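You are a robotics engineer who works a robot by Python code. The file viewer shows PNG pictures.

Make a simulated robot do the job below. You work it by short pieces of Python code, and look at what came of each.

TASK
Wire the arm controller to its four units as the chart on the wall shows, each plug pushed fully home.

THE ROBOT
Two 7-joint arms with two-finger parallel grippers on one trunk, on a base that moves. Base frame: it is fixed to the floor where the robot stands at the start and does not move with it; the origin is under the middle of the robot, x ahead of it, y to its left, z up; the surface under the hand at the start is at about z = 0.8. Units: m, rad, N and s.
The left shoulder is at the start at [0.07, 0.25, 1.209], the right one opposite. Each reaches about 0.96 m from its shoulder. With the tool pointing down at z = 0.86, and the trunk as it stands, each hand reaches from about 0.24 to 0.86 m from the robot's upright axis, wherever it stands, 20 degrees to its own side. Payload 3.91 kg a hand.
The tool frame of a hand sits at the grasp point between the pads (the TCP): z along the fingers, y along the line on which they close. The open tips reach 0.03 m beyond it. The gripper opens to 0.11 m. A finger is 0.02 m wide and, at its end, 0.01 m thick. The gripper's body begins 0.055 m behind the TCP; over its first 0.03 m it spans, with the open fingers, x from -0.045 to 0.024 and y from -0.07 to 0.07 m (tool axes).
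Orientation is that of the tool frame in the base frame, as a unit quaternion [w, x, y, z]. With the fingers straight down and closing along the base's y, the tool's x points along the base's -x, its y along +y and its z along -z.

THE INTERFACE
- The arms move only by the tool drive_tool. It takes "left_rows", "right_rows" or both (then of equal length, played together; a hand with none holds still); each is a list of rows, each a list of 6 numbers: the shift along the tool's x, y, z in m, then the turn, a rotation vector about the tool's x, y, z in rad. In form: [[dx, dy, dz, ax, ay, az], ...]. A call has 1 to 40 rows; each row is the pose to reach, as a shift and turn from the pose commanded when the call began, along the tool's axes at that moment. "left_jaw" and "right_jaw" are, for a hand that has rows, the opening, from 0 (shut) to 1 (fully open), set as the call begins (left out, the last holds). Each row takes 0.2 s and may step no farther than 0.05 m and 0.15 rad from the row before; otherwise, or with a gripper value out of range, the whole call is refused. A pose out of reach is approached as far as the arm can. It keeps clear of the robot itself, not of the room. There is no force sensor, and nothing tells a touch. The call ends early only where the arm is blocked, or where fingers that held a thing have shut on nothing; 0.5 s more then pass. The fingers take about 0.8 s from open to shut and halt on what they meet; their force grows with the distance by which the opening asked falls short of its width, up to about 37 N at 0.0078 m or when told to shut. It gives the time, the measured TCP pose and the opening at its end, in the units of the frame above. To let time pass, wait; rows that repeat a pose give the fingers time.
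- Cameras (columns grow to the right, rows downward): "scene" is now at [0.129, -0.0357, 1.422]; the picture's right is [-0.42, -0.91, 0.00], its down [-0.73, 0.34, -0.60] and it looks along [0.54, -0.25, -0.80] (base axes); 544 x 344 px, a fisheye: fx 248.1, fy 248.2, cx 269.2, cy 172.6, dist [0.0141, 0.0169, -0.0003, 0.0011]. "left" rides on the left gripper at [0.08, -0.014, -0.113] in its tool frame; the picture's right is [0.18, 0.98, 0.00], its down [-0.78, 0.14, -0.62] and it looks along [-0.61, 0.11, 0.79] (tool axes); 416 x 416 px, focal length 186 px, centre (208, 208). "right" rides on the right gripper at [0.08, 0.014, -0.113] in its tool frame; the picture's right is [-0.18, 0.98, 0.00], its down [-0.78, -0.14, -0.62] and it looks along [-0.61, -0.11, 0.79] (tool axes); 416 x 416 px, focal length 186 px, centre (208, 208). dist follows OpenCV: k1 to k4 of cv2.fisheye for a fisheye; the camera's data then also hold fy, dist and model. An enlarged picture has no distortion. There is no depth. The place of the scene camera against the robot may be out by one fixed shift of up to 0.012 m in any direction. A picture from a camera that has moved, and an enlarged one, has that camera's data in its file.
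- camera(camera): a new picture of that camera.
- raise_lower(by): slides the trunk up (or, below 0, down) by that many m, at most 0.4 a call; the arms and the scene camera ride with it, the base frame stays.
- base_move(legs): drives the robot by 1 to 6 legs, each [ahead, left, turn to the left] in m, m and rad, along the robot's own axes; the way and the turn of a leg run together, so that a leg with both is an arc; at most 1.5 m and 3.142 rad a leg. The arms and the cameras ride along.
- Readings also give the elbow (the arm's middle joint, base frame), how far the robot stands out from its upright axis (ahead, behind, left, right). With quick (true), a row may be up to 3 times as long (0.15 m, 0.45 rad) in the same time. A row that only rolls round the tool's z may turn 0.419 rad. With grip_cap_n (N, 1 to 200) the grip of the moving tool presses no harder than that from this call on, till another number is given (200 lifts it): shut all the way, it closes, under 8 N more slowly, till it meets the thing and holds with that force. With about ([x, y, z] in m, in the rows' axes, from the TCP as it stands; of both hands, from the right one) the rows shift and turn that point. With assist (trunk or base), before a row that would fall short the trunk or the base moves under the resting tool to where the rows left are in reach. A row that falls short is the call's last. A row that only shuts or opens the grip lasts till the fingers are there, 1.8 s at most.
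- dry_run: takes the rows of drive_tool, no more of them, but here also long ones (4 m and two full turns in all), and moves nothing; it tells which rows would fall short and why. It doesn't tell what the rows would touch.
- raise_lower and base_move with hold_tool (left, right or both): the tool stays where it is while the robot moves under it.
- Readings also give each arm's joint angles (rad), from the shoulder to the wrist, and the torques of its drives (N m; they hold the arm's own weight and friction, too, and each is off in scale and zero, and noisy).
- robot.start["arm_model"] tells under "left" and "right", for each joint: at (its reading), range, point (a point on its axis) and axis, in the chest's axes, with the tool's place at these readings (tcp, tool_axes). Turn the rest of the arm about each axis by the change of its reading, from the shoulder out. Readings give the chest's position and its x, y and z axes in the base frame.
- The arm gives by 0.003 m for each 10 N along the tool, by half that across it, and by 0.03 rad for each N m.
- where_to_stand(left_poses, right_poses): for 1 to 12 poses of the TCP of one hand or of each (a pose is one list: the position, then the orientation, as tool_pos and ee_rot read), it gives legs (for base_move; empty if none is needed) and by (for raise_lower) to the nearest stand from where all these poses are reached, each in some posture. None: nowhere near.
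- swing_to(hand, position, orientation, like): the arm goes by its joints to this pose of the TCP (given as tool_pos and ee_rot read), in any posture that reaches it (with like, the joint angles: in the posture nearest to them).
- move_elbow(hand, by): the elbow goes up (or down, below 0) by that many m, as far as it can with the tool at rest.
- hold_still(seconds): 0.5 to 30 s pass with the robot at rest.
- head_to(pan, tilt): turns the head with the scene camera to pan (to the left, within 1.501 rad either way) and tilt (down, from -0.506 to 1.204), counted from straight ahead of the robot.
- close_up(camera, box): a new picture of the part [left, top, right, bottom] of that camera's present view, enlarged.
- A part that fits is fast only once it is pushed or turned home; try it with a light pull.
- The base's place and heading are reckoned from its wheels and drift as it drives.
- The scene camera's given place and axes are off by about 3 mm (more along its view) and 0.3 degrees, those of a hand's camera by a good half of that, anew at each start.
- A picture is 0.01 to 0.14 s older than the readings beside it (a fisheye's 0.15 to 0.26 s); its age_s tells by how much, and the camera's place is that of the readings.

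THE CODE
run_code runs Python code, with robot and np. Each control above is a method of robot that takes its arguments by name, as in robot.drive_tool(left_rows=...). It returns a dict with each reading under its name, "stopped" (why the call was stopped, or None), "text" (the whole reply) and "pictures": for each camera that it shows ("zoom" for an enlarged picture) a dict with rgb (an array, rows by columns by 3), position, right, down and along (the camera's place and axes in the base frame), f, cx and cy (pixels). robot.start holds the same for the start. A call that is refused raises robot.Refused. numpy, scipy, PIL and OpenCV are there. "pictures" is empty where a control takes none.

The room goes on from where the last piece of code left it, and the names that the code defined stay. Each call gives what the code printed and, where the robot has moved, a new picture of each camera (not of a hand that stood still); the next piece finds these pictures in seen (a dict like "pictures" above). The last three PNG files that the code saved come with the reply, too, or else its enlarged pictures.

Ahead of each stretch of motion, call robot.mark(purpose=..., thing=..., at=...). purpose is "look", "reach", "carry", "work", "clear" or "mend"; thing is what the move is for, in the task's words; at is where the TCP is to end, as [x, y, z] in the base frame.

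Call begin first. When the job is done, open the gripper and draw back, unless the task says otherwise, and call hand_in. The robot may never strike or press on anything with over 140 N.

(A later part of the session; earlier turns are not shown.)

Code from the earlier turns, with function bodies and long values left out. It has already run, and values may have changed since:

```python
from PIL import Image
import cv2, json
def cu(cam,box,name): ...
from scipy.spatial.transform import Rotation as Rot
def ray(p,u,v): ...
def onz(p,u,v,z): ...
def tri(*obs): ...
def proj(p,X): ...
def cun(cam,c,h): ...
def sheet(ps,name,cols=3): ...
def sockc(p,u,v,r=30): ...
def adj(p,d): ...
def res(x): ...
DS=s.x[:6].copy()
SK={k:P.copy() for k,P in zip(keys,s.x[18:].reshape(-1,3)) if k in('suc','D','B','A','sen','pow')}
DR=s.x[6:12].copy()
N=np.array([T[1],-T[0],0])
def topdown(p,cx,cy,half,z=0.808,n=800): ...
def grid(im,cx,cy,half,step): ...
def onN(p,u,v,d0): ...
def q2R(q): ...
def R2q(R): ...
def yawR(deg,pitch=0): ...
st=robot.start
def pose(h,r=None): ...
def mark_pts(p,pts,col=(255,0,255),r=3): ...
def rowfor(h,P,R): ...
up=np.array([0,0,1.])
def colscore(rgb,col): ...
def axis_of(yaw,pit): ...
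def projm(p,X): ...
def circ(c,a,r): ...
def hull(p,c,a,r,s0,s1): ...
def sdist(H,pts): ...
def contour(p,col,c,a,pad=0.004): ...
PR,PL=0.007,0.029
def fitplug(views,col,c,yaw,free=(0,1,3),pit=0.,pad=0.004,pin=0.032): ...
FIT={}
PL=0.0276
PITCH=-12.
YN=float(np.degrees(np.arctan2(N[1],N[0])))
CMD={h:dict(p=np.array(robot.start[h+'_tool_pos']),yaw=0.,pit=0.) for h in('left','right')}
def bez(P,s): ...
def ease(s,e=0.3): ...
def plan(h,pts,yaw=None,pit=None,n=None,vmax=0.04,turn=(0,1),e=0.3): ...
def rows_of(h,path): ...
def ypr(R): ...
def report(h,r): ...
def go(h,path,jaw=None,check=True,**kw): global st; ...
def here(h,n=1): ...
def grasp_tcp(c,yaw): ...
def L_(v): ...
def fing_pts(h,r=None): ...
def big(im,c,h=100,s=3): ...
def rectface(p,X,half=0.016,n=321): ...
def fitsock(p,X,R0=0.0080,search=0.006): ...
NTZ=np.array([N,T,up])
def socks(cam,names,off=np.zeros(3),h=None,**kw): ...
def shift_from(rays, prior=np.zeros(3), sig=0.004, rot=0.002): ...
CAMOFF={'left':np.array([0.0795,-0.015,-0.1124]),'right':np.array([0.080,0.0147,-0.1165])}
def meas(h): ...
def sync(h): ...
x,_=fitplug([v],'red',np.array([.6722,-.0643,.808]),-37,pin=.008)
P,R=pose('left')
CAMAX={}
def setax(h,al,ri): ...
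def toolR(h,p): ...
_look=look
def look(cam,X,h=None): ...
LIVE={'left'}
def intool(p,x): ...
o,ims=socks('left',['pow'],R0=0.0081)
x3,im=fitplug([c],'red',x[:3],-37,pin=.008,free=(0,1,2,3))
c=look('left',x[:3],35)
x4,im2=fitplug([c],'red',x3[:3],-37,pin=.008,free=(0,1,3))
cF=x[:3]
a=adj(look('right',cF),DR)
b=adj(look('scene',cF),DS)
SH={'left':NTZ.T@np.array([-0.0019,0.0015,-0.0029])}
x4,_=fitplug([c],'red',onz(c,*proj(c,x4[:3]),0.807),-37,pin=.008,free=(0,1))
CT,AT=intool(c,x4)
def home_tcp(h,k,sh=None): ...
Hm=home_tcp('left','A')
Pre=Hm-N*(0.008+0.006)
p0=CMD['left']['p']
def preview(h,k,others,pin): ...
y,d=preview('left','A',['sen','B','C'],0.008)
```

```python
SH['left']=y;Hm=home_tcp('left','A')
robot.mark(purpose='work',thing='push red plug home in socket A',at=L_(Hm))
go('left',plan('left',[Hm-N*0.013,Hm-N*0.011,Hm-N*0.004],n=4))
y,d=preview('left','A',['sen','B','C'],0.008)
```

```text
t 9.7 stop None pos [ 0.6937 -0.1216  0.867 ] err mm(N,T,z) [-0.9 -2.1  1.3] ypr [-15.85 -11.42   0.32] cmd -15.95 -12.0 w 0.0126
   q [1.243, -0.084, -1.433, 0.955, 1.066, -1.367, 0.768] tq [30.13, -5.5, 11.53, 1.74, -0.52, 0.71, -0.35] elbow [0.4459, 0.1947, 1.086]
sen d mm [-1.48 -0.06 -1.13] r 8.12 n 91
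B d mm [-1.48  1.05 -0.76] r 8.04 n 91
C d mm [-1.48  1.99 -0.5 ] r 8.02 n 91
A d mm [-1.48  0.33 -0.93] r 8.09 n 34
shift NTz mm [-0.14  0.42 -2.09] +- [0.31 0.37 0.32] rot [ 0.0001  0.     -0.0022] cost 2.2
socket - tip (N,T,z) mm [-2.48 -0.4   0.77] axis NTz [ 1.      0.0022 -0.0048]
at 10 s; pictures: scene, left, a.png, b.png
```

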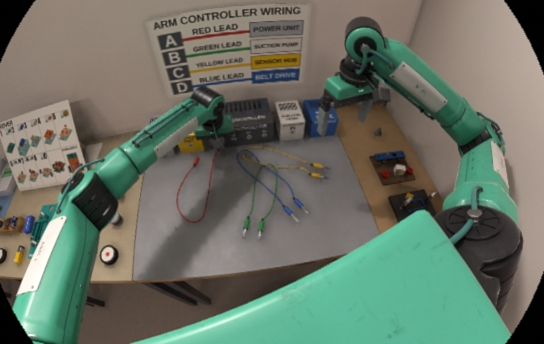

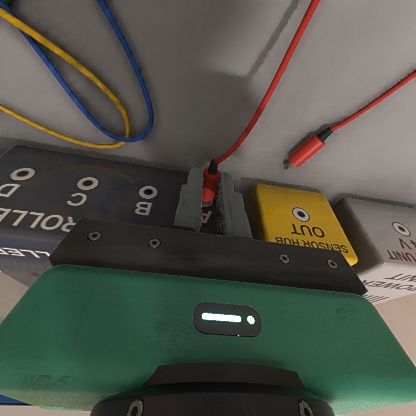

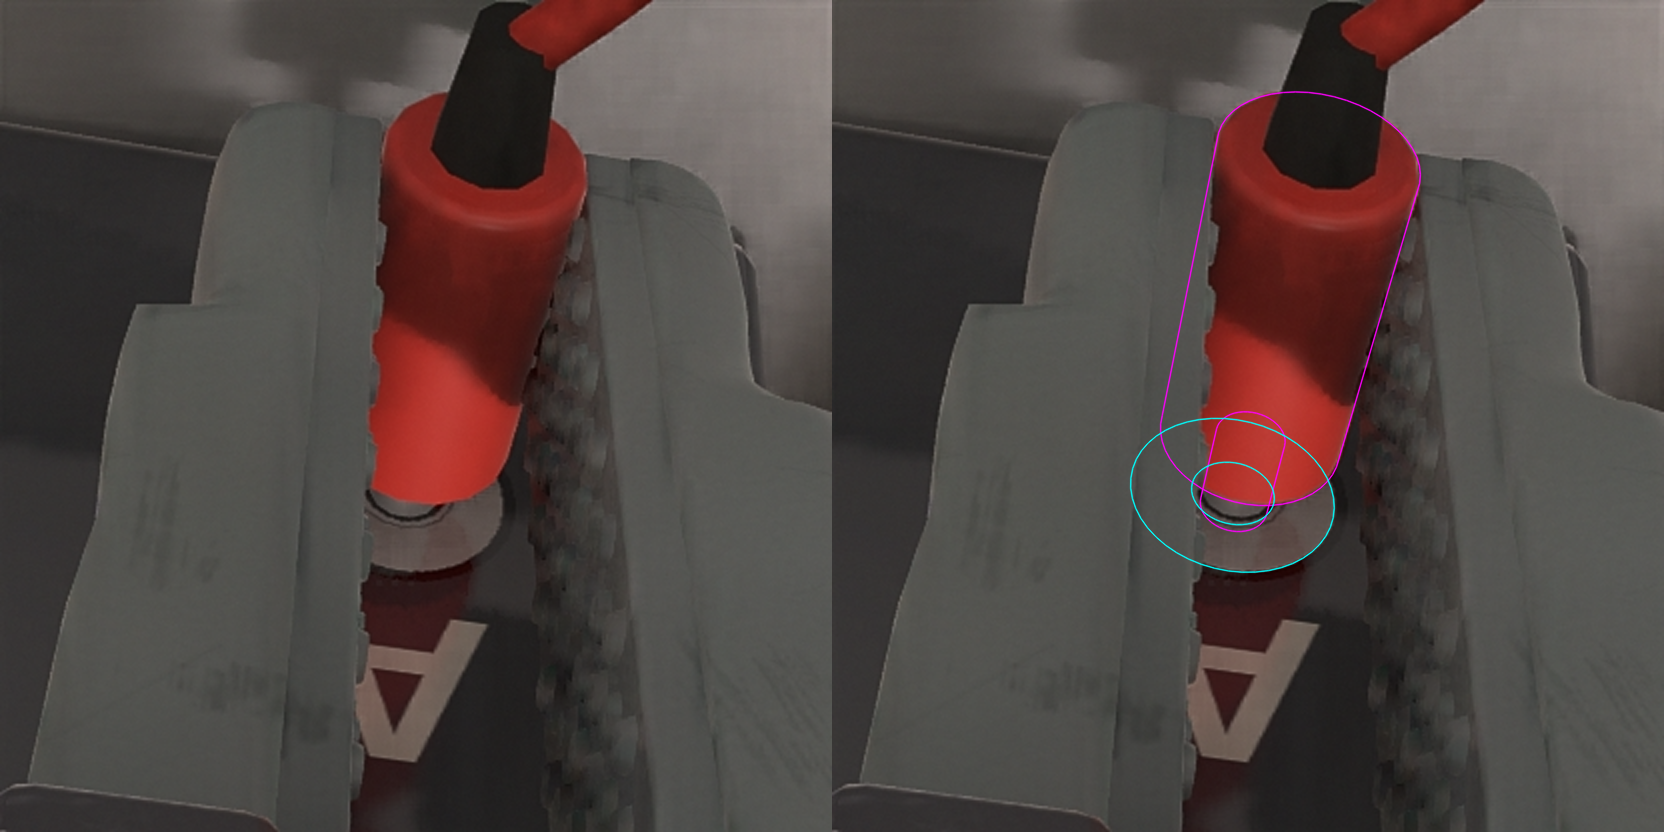

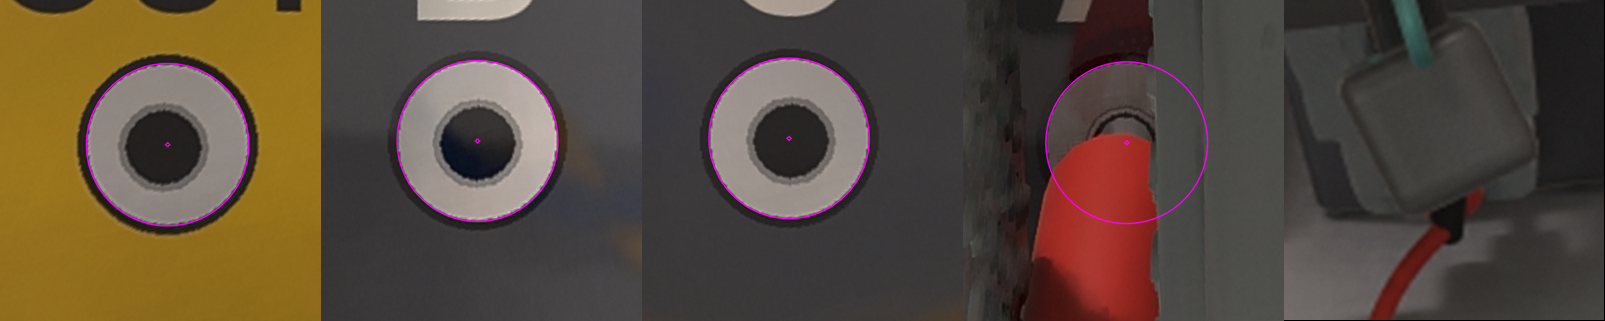

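```python
def jac(h,r):
    m=robot.start['arm_model'][h];q=np.array(r[h+'_joint angles'])-m['at']
    pts=np.array(m['point']+[m['tcp']],float);ax=np.array(m['axis'],float)
    for i in range(7):
        R=Rot.from_rotvec(ax[i]/np.linalg.norm(ax[i])*q[i]);pts[i+1:]=pts[i]+R.apply(pts[i+1:]-pts[i])
        if i<6: ax[i+1:]=R.apply(ax[i+1:])
    C=np.array(r['chest axes']);pts=pts@C+r['chest position'];ax=ax@C
    pt=pts[7]+0.025*N-0.025*up
    return np.array([np.cross(ax[i],pt-pts[i]) for i in range(7)]),pts[7]
def force(h,t0,r=None):
    r=r or st;J,fk=jac(h,r);w=1/np.array([.8,.8,.5,.4,.15,.15,.12])
    F=-np.linalg.lstsq(J*w[:,None],(np.array(r[h+'_joint torques'])-t0)*w,rcond=None)[0]
    print('force on hand NTz',np.round(NTZ@F,1),' fk-cmd mm',np.round(NTZ@(fk-CMD[h]['p'])*1000,1));return F
T0=np.array([27.5, -3.71, 10.45, 1.92, -0.13, -0.14, -0.18])
force('left',T0)
print(jac('left',st)[0]@up)
c=look('left',SK['A'],35)
Image.fromarray(grid(cv2.resize(rectface(c,SK['A']+y,0.01,201),(801,801),interpolation=cv2.INTER_CUBIC),0,0,10,5)).save('a.png')
```

```text
force on hand NTz [-3.9  1.5 -1.7]  fk-cmd mm [-4.4 -1.2  4. ]
[ 0.6451 -0.1204  0.3007  0.1429 -0.0438  0.0452  0.0001]
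at 10 s; pictures: a.png
```

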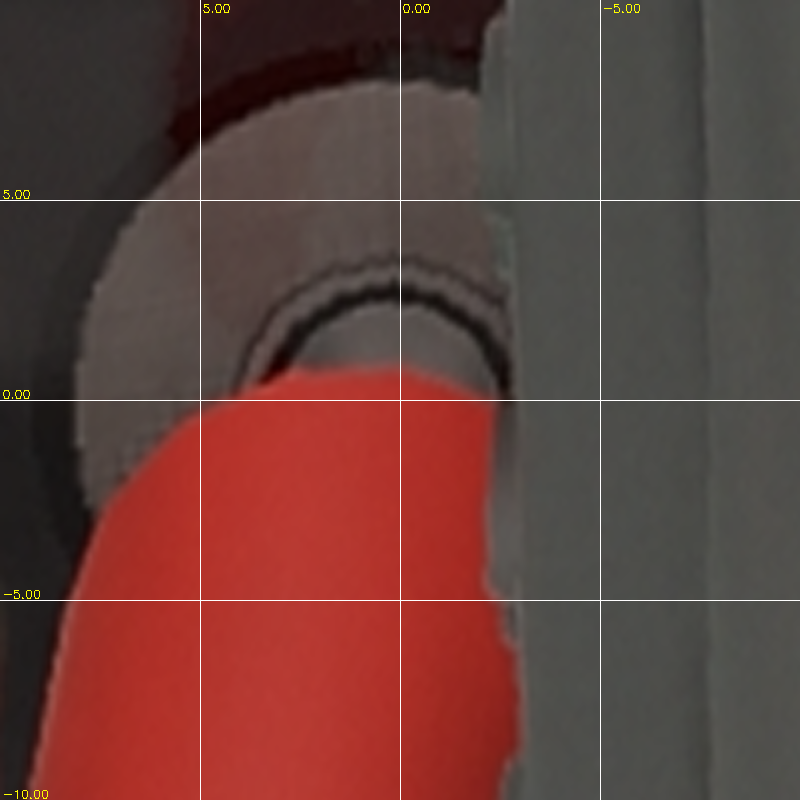

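```python
go('left',plan('left',[Hm+N*0.004],n=4))
force('left',T0)
y,d=preview('left','A',['sen','B','C'],0.008)
```

```text
t 10.9 stop None pos [ 0.6999 -0.1219  0.867 ] err mm(N,T,z) [-2.8 -0.7  1.3] ypr [-16.07 -11.21   0.19] cmd -15.95 -12.0 w 0.0126
   q [1.248, -0.105, -1.428, 0.904, 1.073, -1.361, 0.737] tq [31.63, -4.86, 11.59, 0.68, -1.08, 1.49, -0.29] elbow [0.4452, 0.1892, 1.0889]
force on hand NTz [-8.9  1.6 -0.6]  fk-cmd mm [-4.  -0.4  3.6]
sen d mm [-1.48 -1.68  0.43] r 7.99 n 91
B d mm [-1.48  1.26  0.25] r 7.98 n 91
C d mm [-1.48  2.5   0.32] r 7.97 n 91
A d mm [-1.48  0.11  0.35] r 7.90 n 32
shift NTz mm [ 0.98  0.39 -2.14] +- [0.31 0.36 0.31] rot [-0.0008  0.0003 -0.0003] cost 0.7
socket - tip (N,T,z) mm [-9.24 -0.29  0.83] axis NTz [ 1.     -0.0033 -0.0089]
at 11 s; pictures: scene, left, a.png, b.png
```

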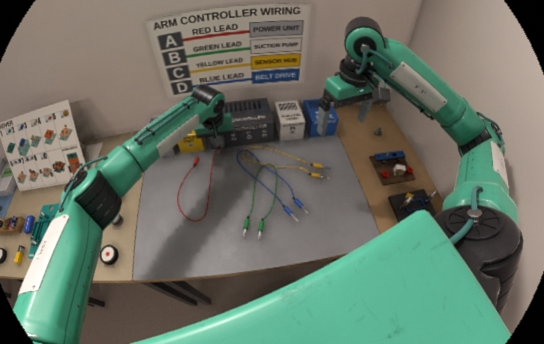

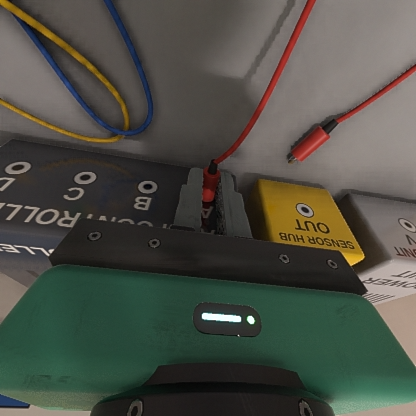

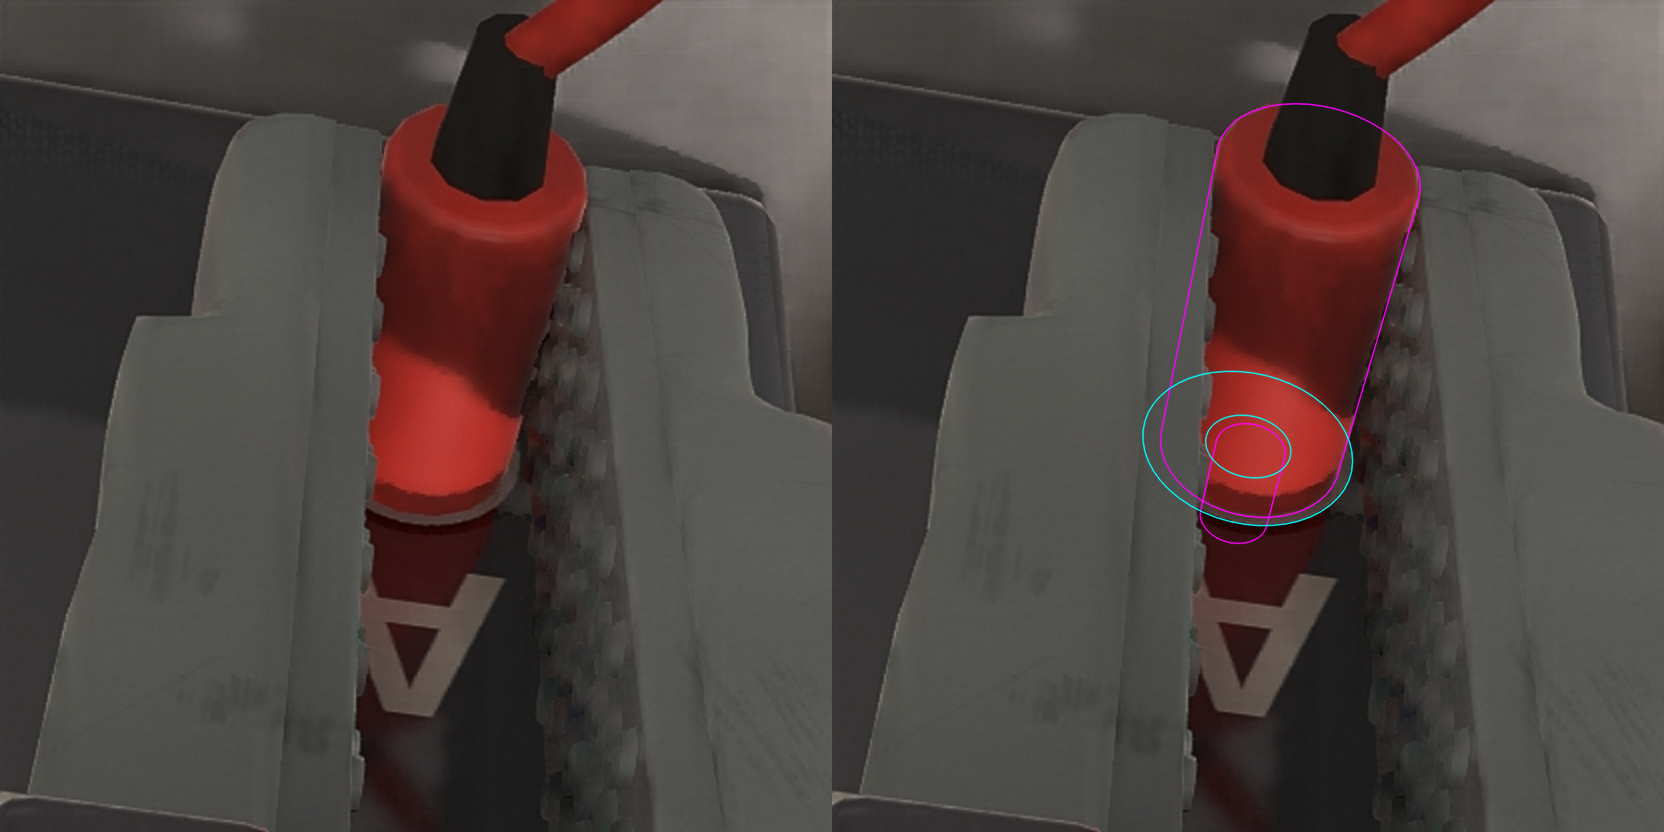

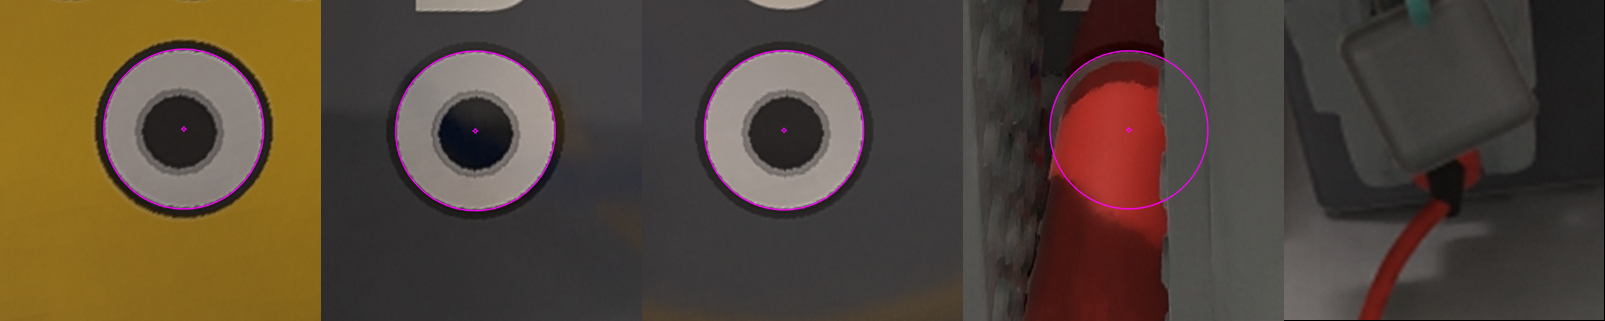

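```python
def seat(h,k,others,name=None):
    o,ims=socks(h,others,SH[h]+N*0.001,R0=0.0081)
    y=shift_from([(o[j][0],o[j][1],SK[j]) for j in o if o[j][2]>22],SH[h])[:3]
    c=look(h,SK[k]-N*0.008,35)
    return cv2.resize(rectface(c,SK[k]+y,0.012,241),(482,482),interpolation=cv2.INTER_CUBIC),c['rgb']
i0=seat('left','A',['sen','B','C'])
robot.mark(purpose='work',thing='light pull on red plug in socket A',at=L_(Hm))
go('left',plan('left',[Hm+N*0.0003],n=2))
force('left',T0)
i1=seat('left','A',['sen','B','C']);sheet([i0[0],i1[0],i1[1]],'a')
```

```text
sen d mm [-0.48 -0.72 -0.58] r 8.06 n 91
B d mm [-0.48  0.95 -0.76] r 8.04 n 91
C d mm [-0.48  1.75 -0.7 ] r 8.04 n 91
shift NTz mm [ 0.93  0.54 -2.11] +- [0.32 0.41 0.32] rot [-0.0005  0.0002 -0.    ] cost 0.4
t 11.4 stop None pos [ 0.6998 -0.1219  0.8667] err mm(N,T,z) [ 0.8 -0.7  1. ] ypr [-15.98 -11.68   0.25] cmd -15.95 -12.0 w 0.0126
   q [1.246, -0.096, -1.428, 0.927, 1.066, -1.358, 0.749] tq [28.55, -4.77, 10.21, 1.91, -0.06, -0.21, -0.23] elbow [0.4461, 0.1893, 1.087]
force on hand NTz [ 0.6  0.1 -0.9]  fk-cmd mm [-2.9 -1.7  3.7]
sen d mm [-0.48  2.57 -4.11] r 8.31 n 91
B d mm [-0.48 -0.2  -4.05] r 8.29 n 91
C d mm [-0.48 -0.93 -3.9 ] r 8.28 n 91
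shift NTz mm [-2.59  0.46 -1.95] +- [0.32 0.41 0.32] rot [ 0.0001 -0.     -0.0005] cost 0.2
at 11 s; pictures: scene, a.png
```

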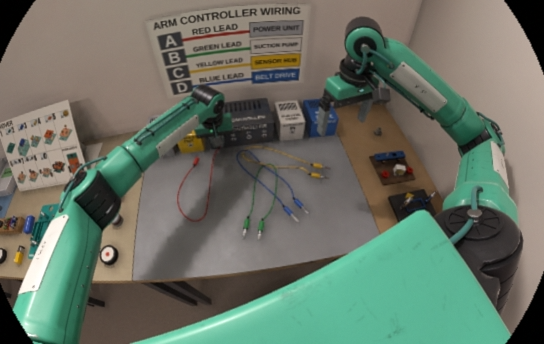

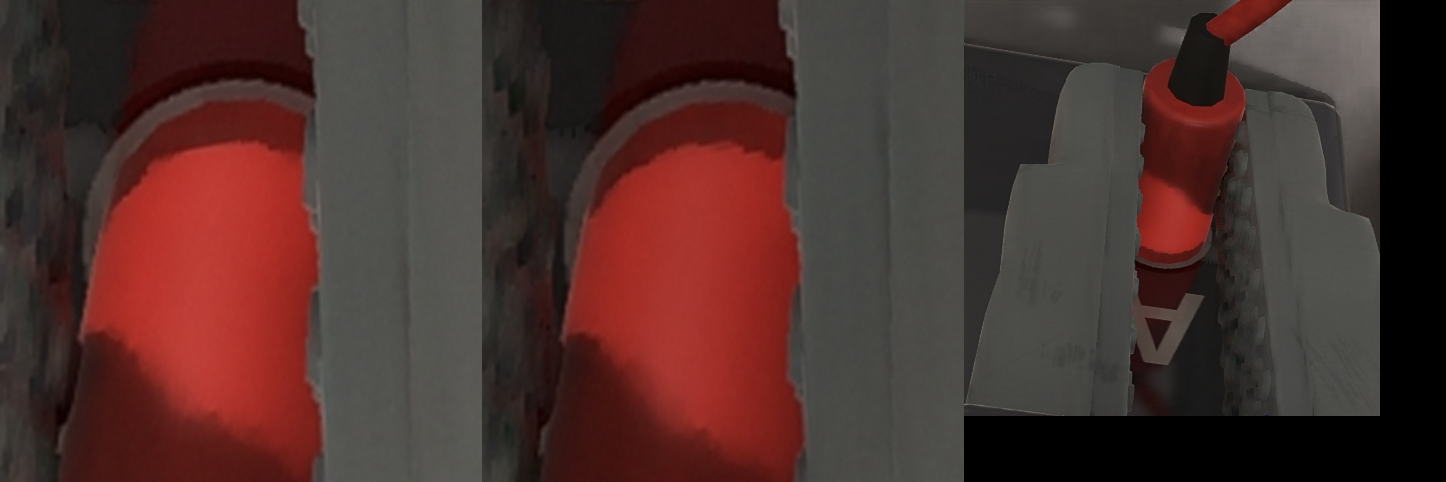

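```python
go('left',plan('left',[Hm-N*0.0009],n=1))
force('left',T0)
i1=seat('left','A',['sen','B','C']);sheet([i0[0],i1[0],i1[1]],'a')
# next plug, seen from here
pp=robot.camera(camera='left')['pictures']['left'];g=onz(pp,311,141,0.808)
b=adj(look('scene',g),DS);a=adj(look('right',g),DR);c=look('left',g,40)
dv=onz(pp,292,157,0.808)-onz(pp,333,123,0.808);yw=np.degrees(np.arctan2(dv[1],dv[0]))
xl,iml=fitplug([c],'red',g,yw,pin=.008,pad=.007)
xm,im=fitplug([a,b],'red',xl[:3]-SH['left'],np.degrees(xl[3]),pin=.008,free=range(5),pad=.006)
sheet(iml+im,'b')
```

```text
t 11.8 stop None pos [ 0.6996 -0.1218  0.8666] err mm(N,T,z) [ 1.8 -0.7  0.9] ypr [-15.96 -11.93   0.05] cmd -15.95 -12.0 w 0.0126
   q [1.244, -0.091, -1.429, 0.937, 1.061, -1.354, 0.756] tq [27.23, -4.68, 10.2, 2.97, 0.4, -0.78, -0.24] elbow [0.4473, 0.1957, 1.0851]
force on hand NTz [ 4.6 -0.1 -1.8]  fk-cmd mm [-1.3 -2.2  3.2]
sen d mm [-0.48  3.7  -4.85] r 8.39 n 91
B d mm [-0.48 -0.45 -4.99] r 8.35 n 91
C d mm [-0.48 -1.56 -4.93] r 8.34 n 91
shift NTz mm [-3.68  0.55 -1.8 ] +- [0.32 0.41 0.32] rot [-0.0006  0.0001 -0.0003] cost 0.6
red c [ 0.6931 -0.0333  0.808 ] yaw -36.9 pit 0.0 r 0.0070 L 0.0276 med 0.05
red c [ 0.6974 -0.0355  0.8099] yaw -35.9 pit -1.0 r 0.0070 L 0.0276 med 0.12
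at 12 s; pictures: scene, a.png, b.png
```

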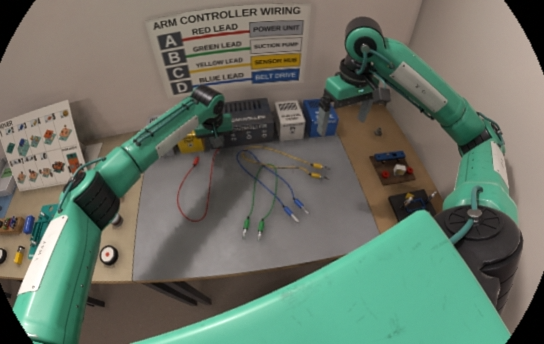

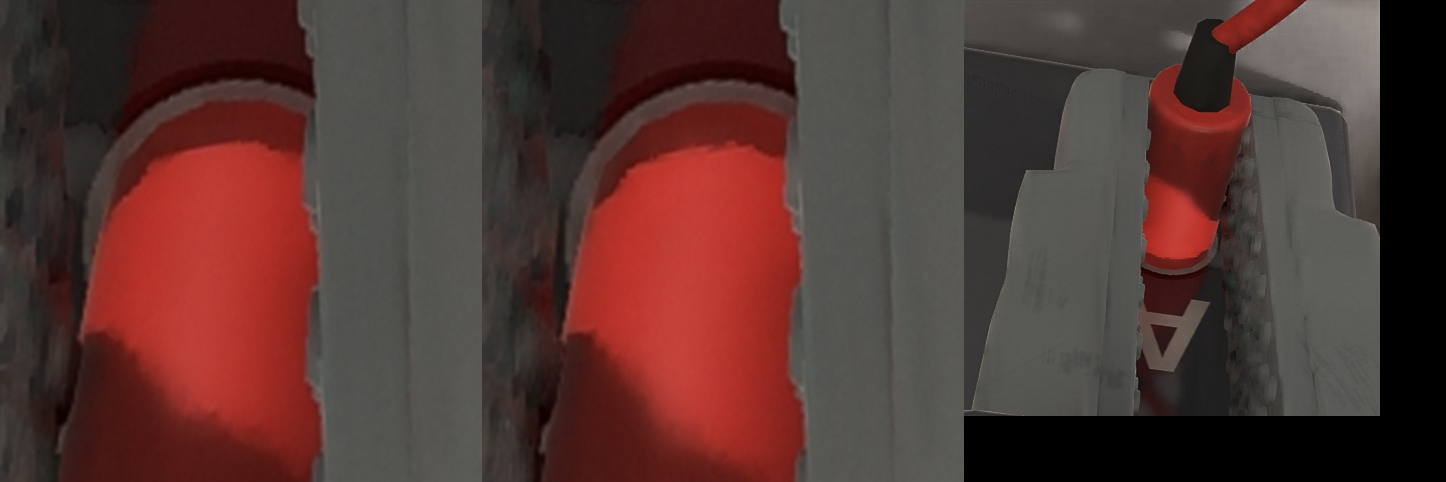

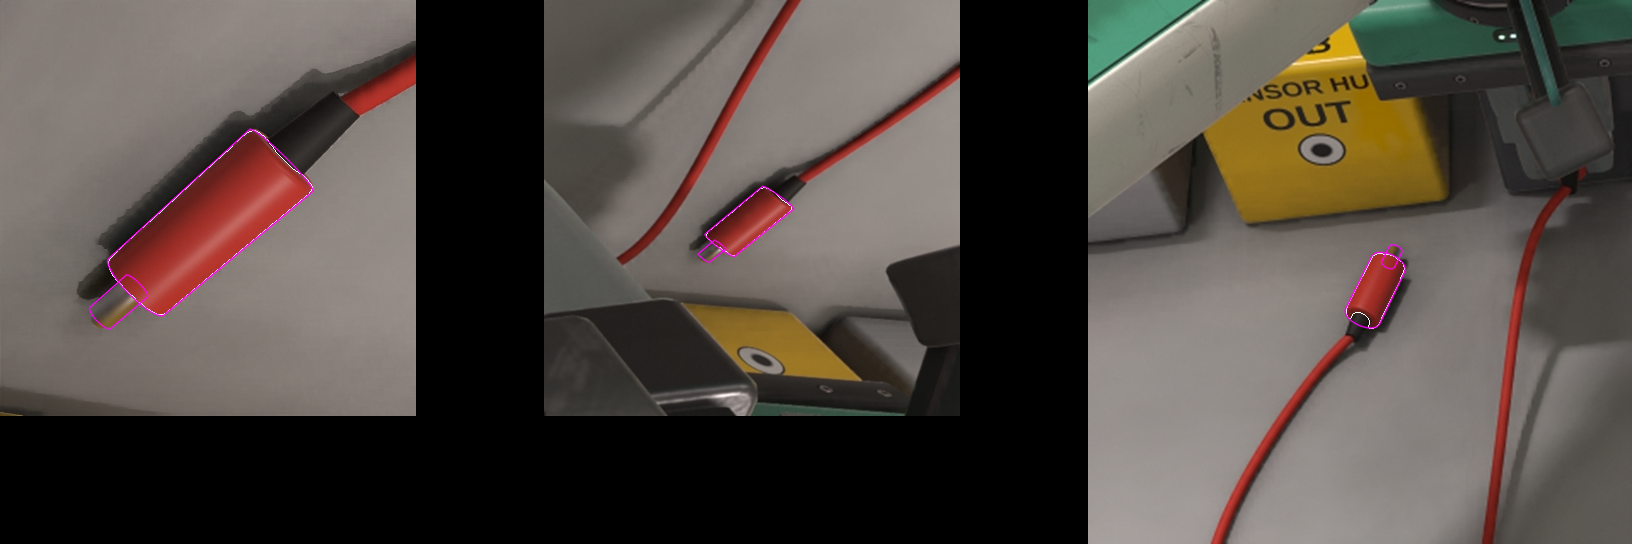

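```python
def release(h,thing,jaw=0.03):
    robot.mark(purpose='clear',thing=thing,at=L_(CMD[h]['p']));go(h,here(h),jaw=jaw,check=False)
release('left','red plug in socket A')
SH['left']=NTZ.T@np.array([-0.0019,0.0017,-0.0029])
cR=FIT['R1'][:3]+SH['left']
G=grasp_tcp(cR-up*0.0005,-37.)
robot.mark(purpose='reach',thing='red lead, second plug',at=L_(G))
p0=CMD['left']['p']
path=plan('left',[p0+up*0.02,p0+up*0.045,G+up*0.075,G+up*0.04,G],-37.,n=11,turn=(.25,.75))
print(np.round([NTZ@(q[0]-p0)*1000 for q in path]).T)
go('left',path)
c=look('left',cR,35)
x3,im=fitplug([c],'red',cR,-37,pin=.008,free=(0,1,2,3));intool(c,x3)
a=adj(look('right',cR),DR);b=adj(look('scene',SK['A']-N*0.02),DS)
sheet(im+[big(a['rgb'],proj(a,cR),s=2),big(b['rgb'],proj(b,SK['A']),s=2)],'a',4)
```

```text
t 12.6 stop None pos [ 0.697  -0.1216  0.8673] err mm(N,T,z) [-0.8 -1.2  1.6] ypr [-15.95 -11.82   0.03] cmd -15.95 -12.0 w 0.0294
   q [1.244, -0.087, -1.429, 0.946, 1.061, -1.358, 0.759] tq [27.99, -4.71, 10.29, 1.78, -0.06, -0.24, -0.26] elbow [0.4495, 0.1981, 1.0842]
[[ -0.  -0.  -4. -10. -17. -24. -30. -32. -33. -33. -33.]
 [  0.   1.   9.  26.  45.  62.  76.  84.  86.  86.  86.]
 [  3.  12.  24.  30.  30.  24.  11.  -7. -21. -30. -33.]]
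t 15.1 stop None pos [ 0.6881 -0.0307  0.8326] err mm(N,T,z) [-1.1 -2.   0.3] ypr [-36.69 -11.98  -0.02] cmd -37.0 -12.0 w 0.0294
   q [1.196, 0.164, -1.461, 1.176, 1.131, -1.274, 0.384] tq [26.78, -3.36, 11.52, 1.37, -0.05, -0.11, -0.25] elbow [0.4397, 0.295, 1.0679]
red c [ 0.6984 -0.0337  0.8063] yaw -36.7 pit 0.0 r 0.0070 L 0.0276 med 0.09
   plug in tool mm [-4.2   1.46 27.48] axis [-0.9784 -0.0009  0.2068]
at 15 s; pictures: scene, left, a.png
```

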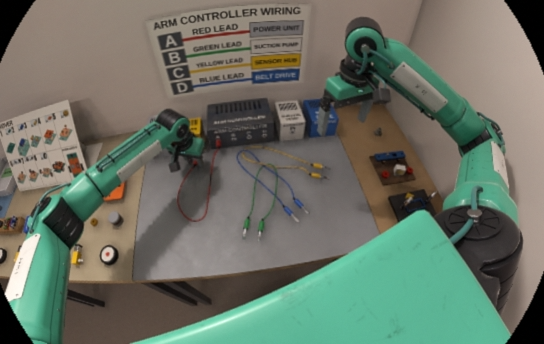

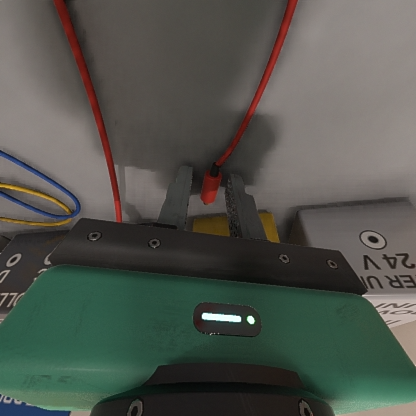

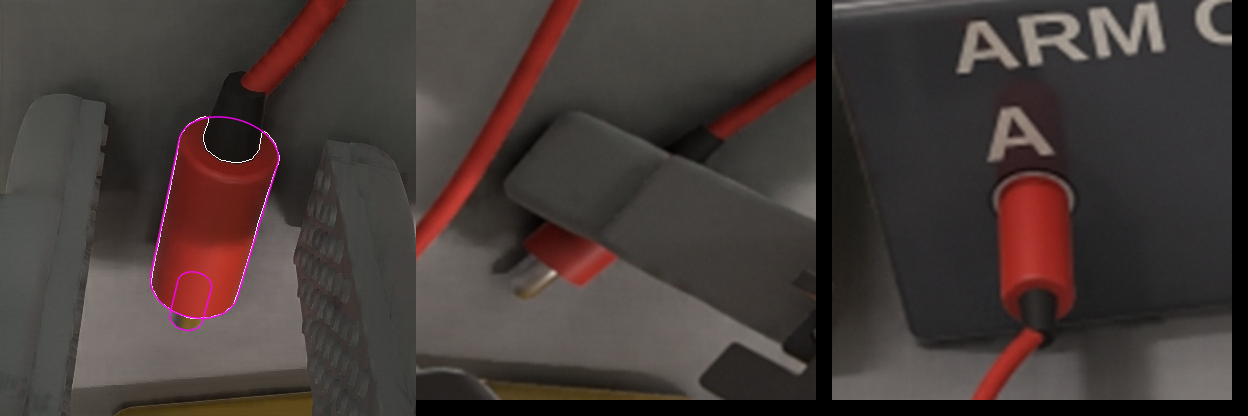

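```python
def held(h,col,xopen,pin,k=0.98):
    # plug pose in the tool frame after closing; xopen: size-based fit with open fingers
    c=look(h,xopen[:3],35);R=c['R']
    ct=R.inv().apply(xopen[:3]-c['tcp']);ct[1]=-0.0004
    x4,im=fitplug([c],col,c['tcp']+R.apply(ct),ypr(R)[0],pin=pin,free=(0,1),pad=0.002)
    x4[:3]=c['position']+(x4[:3]-c['position'])*k
    ct,at=intool(c,x4);return ct,at,im[0]
go('left',here('left'),jaw=0,check=False)
CT,AT,im0=held('left','red',x3,0.008)
assert 0.011<st['left_gripper_width']<0.015
SH['left']=NTZ.T@np.array([-0.001,0.002,-0.0025])
Hm=home_tcp('left','pow');Pre=Hm-N*(0.008+0.006)
robot.mark(purpose='carry',thing='red lead plug to power unit socket',at=L_(Pre))
p0=CMD['left']['p']
go('left',plan('left',[p0+up*0.035,Pre-N*0.035+up*0.005,Pre],YN,n=10,turn=(.15,.85)))
T0=np.array(st['left_joint torques'])
y,d=preview('left','pow',['sen','B'],0.008)
Image.fromarray(im0).save('c.png')
```

```text
t 15.7 stop None pos [ 0.688  -0.0303  0.8325] err mm(N,T,z) [-1.3 -1.6  0.2] ypr [-36.69 -11.84   0.05] cmd -37.0 -12.0 w 0.0125
   q [1.196, 0.164, -1.461, 1.175, 1.131, -1.274, 0.384] tq [27.54, -3.31, 11.51, 1.6, 0.06, -0.01, -0.27] elbow [0.4397, 0.295, 1.0679]
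red c [ 0.6976 -0.0355  0.8063] yaw -36.7 pit 0.0 r 0.0070 L 0.0276 med 0.36
   plug in tool mm [-2.93 -0.8  24.76] axis [-0.9787 -0.0002  0.2055]
t 18.1 stop None pos [0.7427 0.0874 0.8656] err mm(N,T,z) [-0.3 -0.8  1.2] ypr [-15.84 -12.05   0.05] cmd -15.95 -12.0 w 0.0125
   q [1.23, 0.319, -1.389, 1.159, 1.134, -1.323, 0.56] tq [28.59, -1.5, 11.33, 1.49, -0.08, -0.07, -0.27] elbow [0.435, 0.3547, 1.0847]
sen d mm [-1.    0.41 -2.12] r 8.14 n 91
B d mm [-1.   8.   3.5] r 8.12 n 1
pow d mm [-1.    0.18 -2.12] r 8.15 n 36
shift NTz mm [-0.74  0.23 -2.34] +- [0.46 0.41 0.44] rot [ 0.0001 -0.      0.0001] cost 0.1
socket - tip (N,T,z) mm [ 6.16 -1.82 -0.03] axis NTz [1.     0.0017 0.0069]
at 18 s; pictures: scene, left, a.png, b.png, c.png
```

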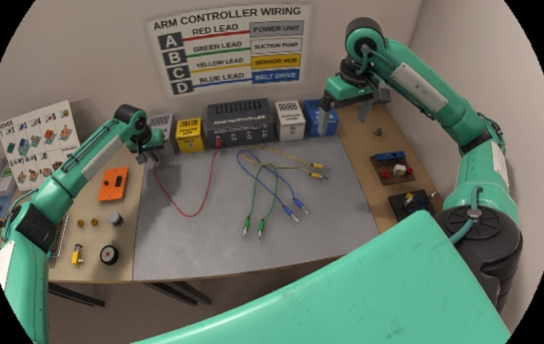

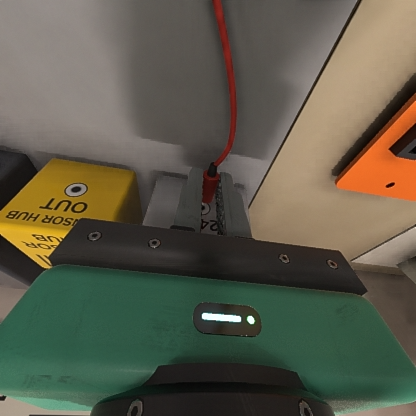

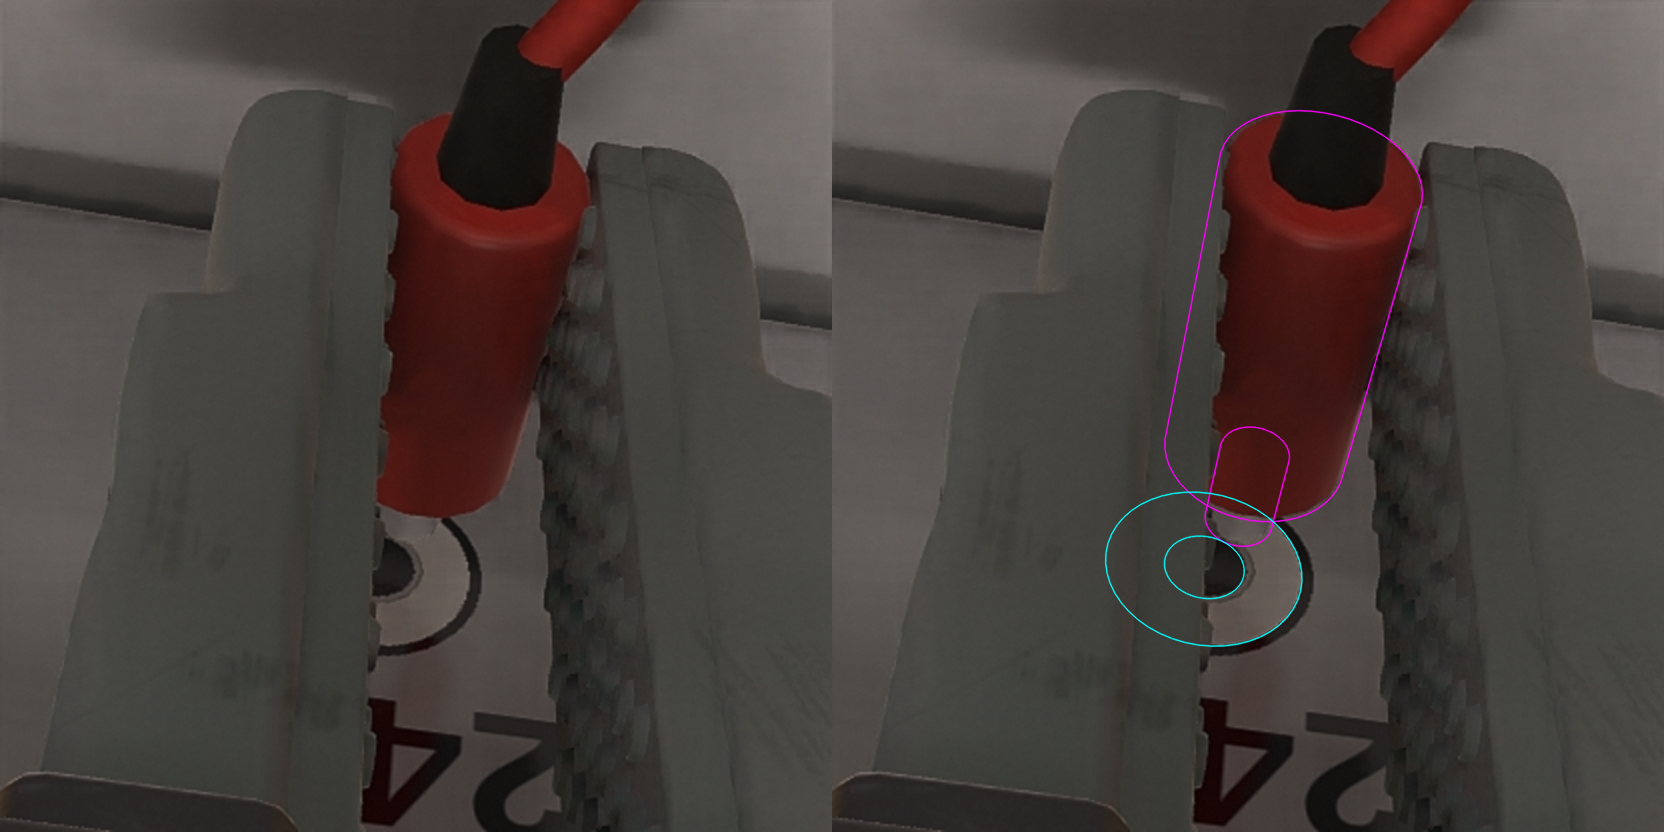

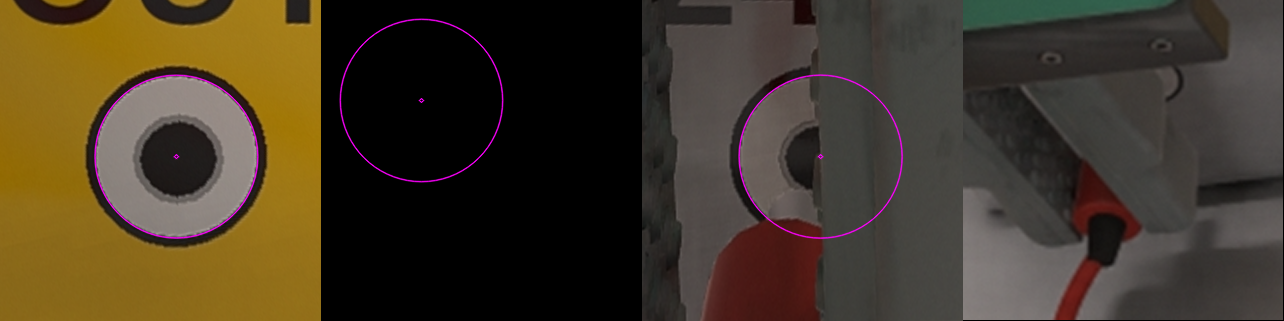

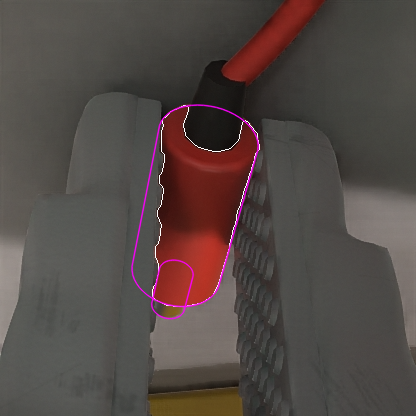

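```python
def insert_path(h,Hm,pin,over,lead=0.004,step=0.004):
    c=CMD[h];s0=-(pin+lead);n=int(np.ceil((over-s0)/step))+1
    ss=[s0]+[s0+(over-s0)*np.interp(i/n,[0,1/n,(n-1)/n,1],[0,.6/(n-.9),1-.5/(n-.9),1]) for i in range(1,n+1)]
    return [(Hm+N*s_,c['yaw'],c['pit']) for s_ in ss]
SH['left']=y;Hm=CMD['left']['p']+NTZ.T@d+N*0.008
robot.mark(purpose='work',thing='push red plug home in power unit',at=L_(Hm))
go('left',insert_path('left',Hm,0.008,0.003))
force('left',T0)
y,d=preview('left','pow',['sen'],0.008)
```

```text
t 19.5 stop None pos [0.756  0.0811 0.865 ] err mm(N,T,z) [-3.  -1.4  0.7] ypr [-15.71 -11.46   0.08] cmd -15.95 -12.0 w 0.0125
   q [1.241, 0.269, -1.382, 1.065, 1.145, -1.326, 0.518] tq [31.94, -3.23, 12.06, 1.52, -0.62, 1.65, -0.23] elbow [0.4423, 0.3377, 1.086]
force on hand NTz [-8.4  1.6  0.3]  fk-cmd mm [-6.1 -1.   5. ]
sen d mm [-0.74  2.52 -0.53] r 7.98 n 91
pow d mm [-0.74  0.01 -0.5 ] r 8.03 n 32
shift NTz mm [ 1.91  0.36 -3.09] +- [0.42 0.39 0.42] rot [-0.0001  0.0001  0.    ] cost 0.2
socket - tip (N,T,z) mm [-8.03 -0.1  -0.33] axis NTz [ 1.      0.0065 -0.0069]
at 20 s; pictures: scene, left, a.png, b.png
```

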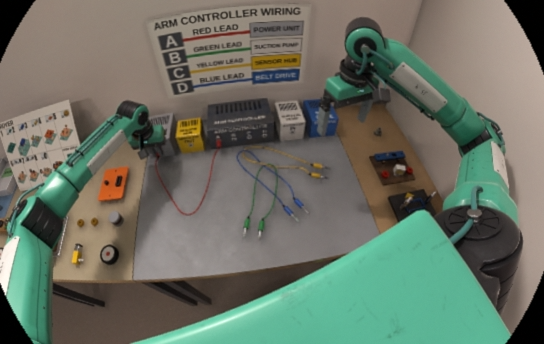

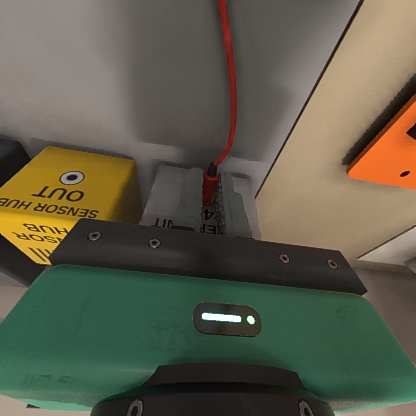

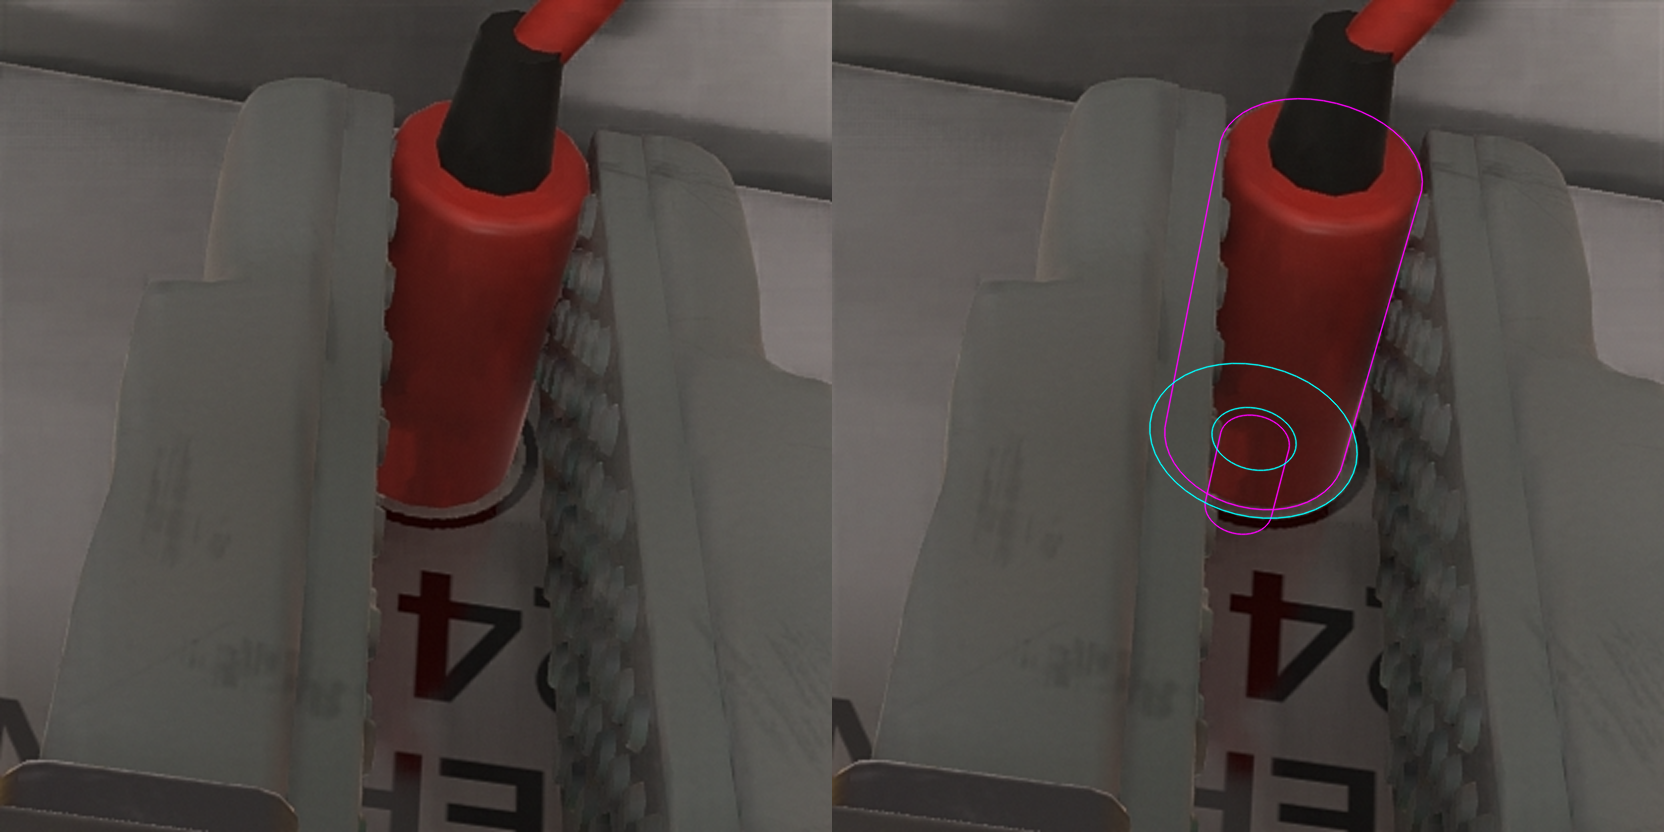

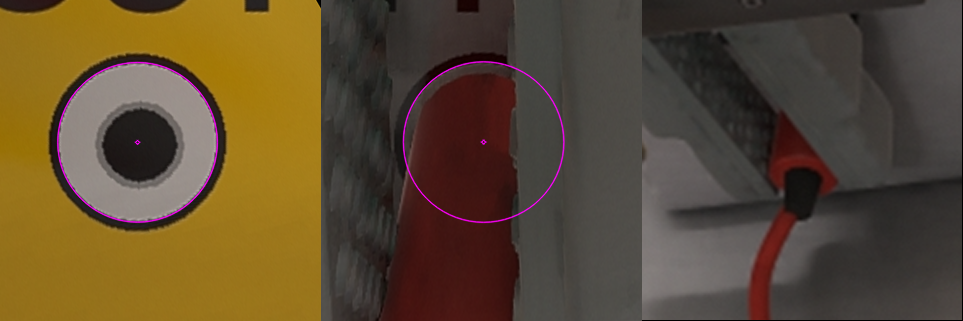

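```python
i0=seat('left','pow',['sen','pow'])
robot.mark(purpose='work',thing='light pull on red plug in power unit',at=L_(Hm))
go('left',plan('left',[Hm-N*0.0015],n=2),check=False)
force('left',T0)
i1=seat('left','pow',['sen','pow'])
a=adj(look('right',SK['pow']),DR)
sheet([i0[0],i1[0],big(a['rgb'],proj(a,SK['pow']),80,3)],'a')
def dry(h,poses):
    c=CMD[h];path=[];prev=(c['p'],c['yaw'],c['pit'])
    for q in poses:
        n=int(abs(q[1]-prev[1])//80)+1
        for i in range(1,n+1): path.append(tuple(a+(b-a)*i/n for a,b in zip(prev,q)))
        prev=q
    print(len(path),robot.dry_run(**{h+'_rows':rows_of(h,path)})['text'])
SH['right']=np.zeros(3)
def gp(k,dz=0): yw=np.degrees(FIT[k][3])-360;return (grasp_tcp(FIT[k][:3],yw)+up*dz,yw,PITCH)
def hp(k,b=0): return (home_tcp('right',k)-N*b,YN,PITCH)
dry('right',[gp('G1',.04),gp('G1'),hp('B',.04),hp('B'),gp('G2',.04),gp('G2'),hp('suc',.04),hp('suc')])
dry('right',[gp('Y1',.04),gp('Y1'),hp('sen',.04),hp('sen'),gp('Y2',.04),gp('Y2'),hp('C',.04),hp('C'),gp('B1'),hp('D'),gp('B2'),hp('belt')])
```

```text
sen d mm [ 0.26  1.71 -1.5 ] r 8.05 n 91
pow d mm [ 0.26  0.15 -1.43] r 8.08 n 32
shift NTz mm [ 1.91  0.37 -3.06] +- [0.42 0.39 0.42] rot [-0.0002  0.0001  0.0001] cost 0.3
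t 20.3 stop None pos [0.7557 0.0812 0.8648] err mm(N,T,z) [ 1.2 -1.3  0.5] ypr [-15.86 -11.9    0.27] cmd -15.95 -12.0 w 0.0125
   q [1.239, 0.279, -1.382, 1.086, 1.138, -1.321, 0.529] tq [28.24, -1.85, 11.56, 2.52, 0.2, 0.1, -0.22] elbow [0.4398, 0.3406, 1.0864]
force on hand NTz [ 0.3  1.5 -0.4]  fk-cmd mm [-2.1 -1.6  6.1]
sen d mm [ 0.26 -1.9  -5.22] r 8.34 n 91
pow d mm [ 0.26  0.62 -5.26] r 8.30 n 33
shift NTz mm [-2.44  0.28 -2.66] +- [0.43 0.39 0.42] rot [ 0.0001 -0.0001 -0.0001] cost 0.1
16 right hand would fall short: row 3, 4, 5, 11, 12, 13 (row 3: joint 7 at its end (1 is at the shoulder); short by 0.027 m and 1.169 rad; another posture of the arm reaches the last pose; with assist the robot looks for a place from which the rows are in reach)
20 every row is in reach
at 20 s; pictures: scene, a.png
```

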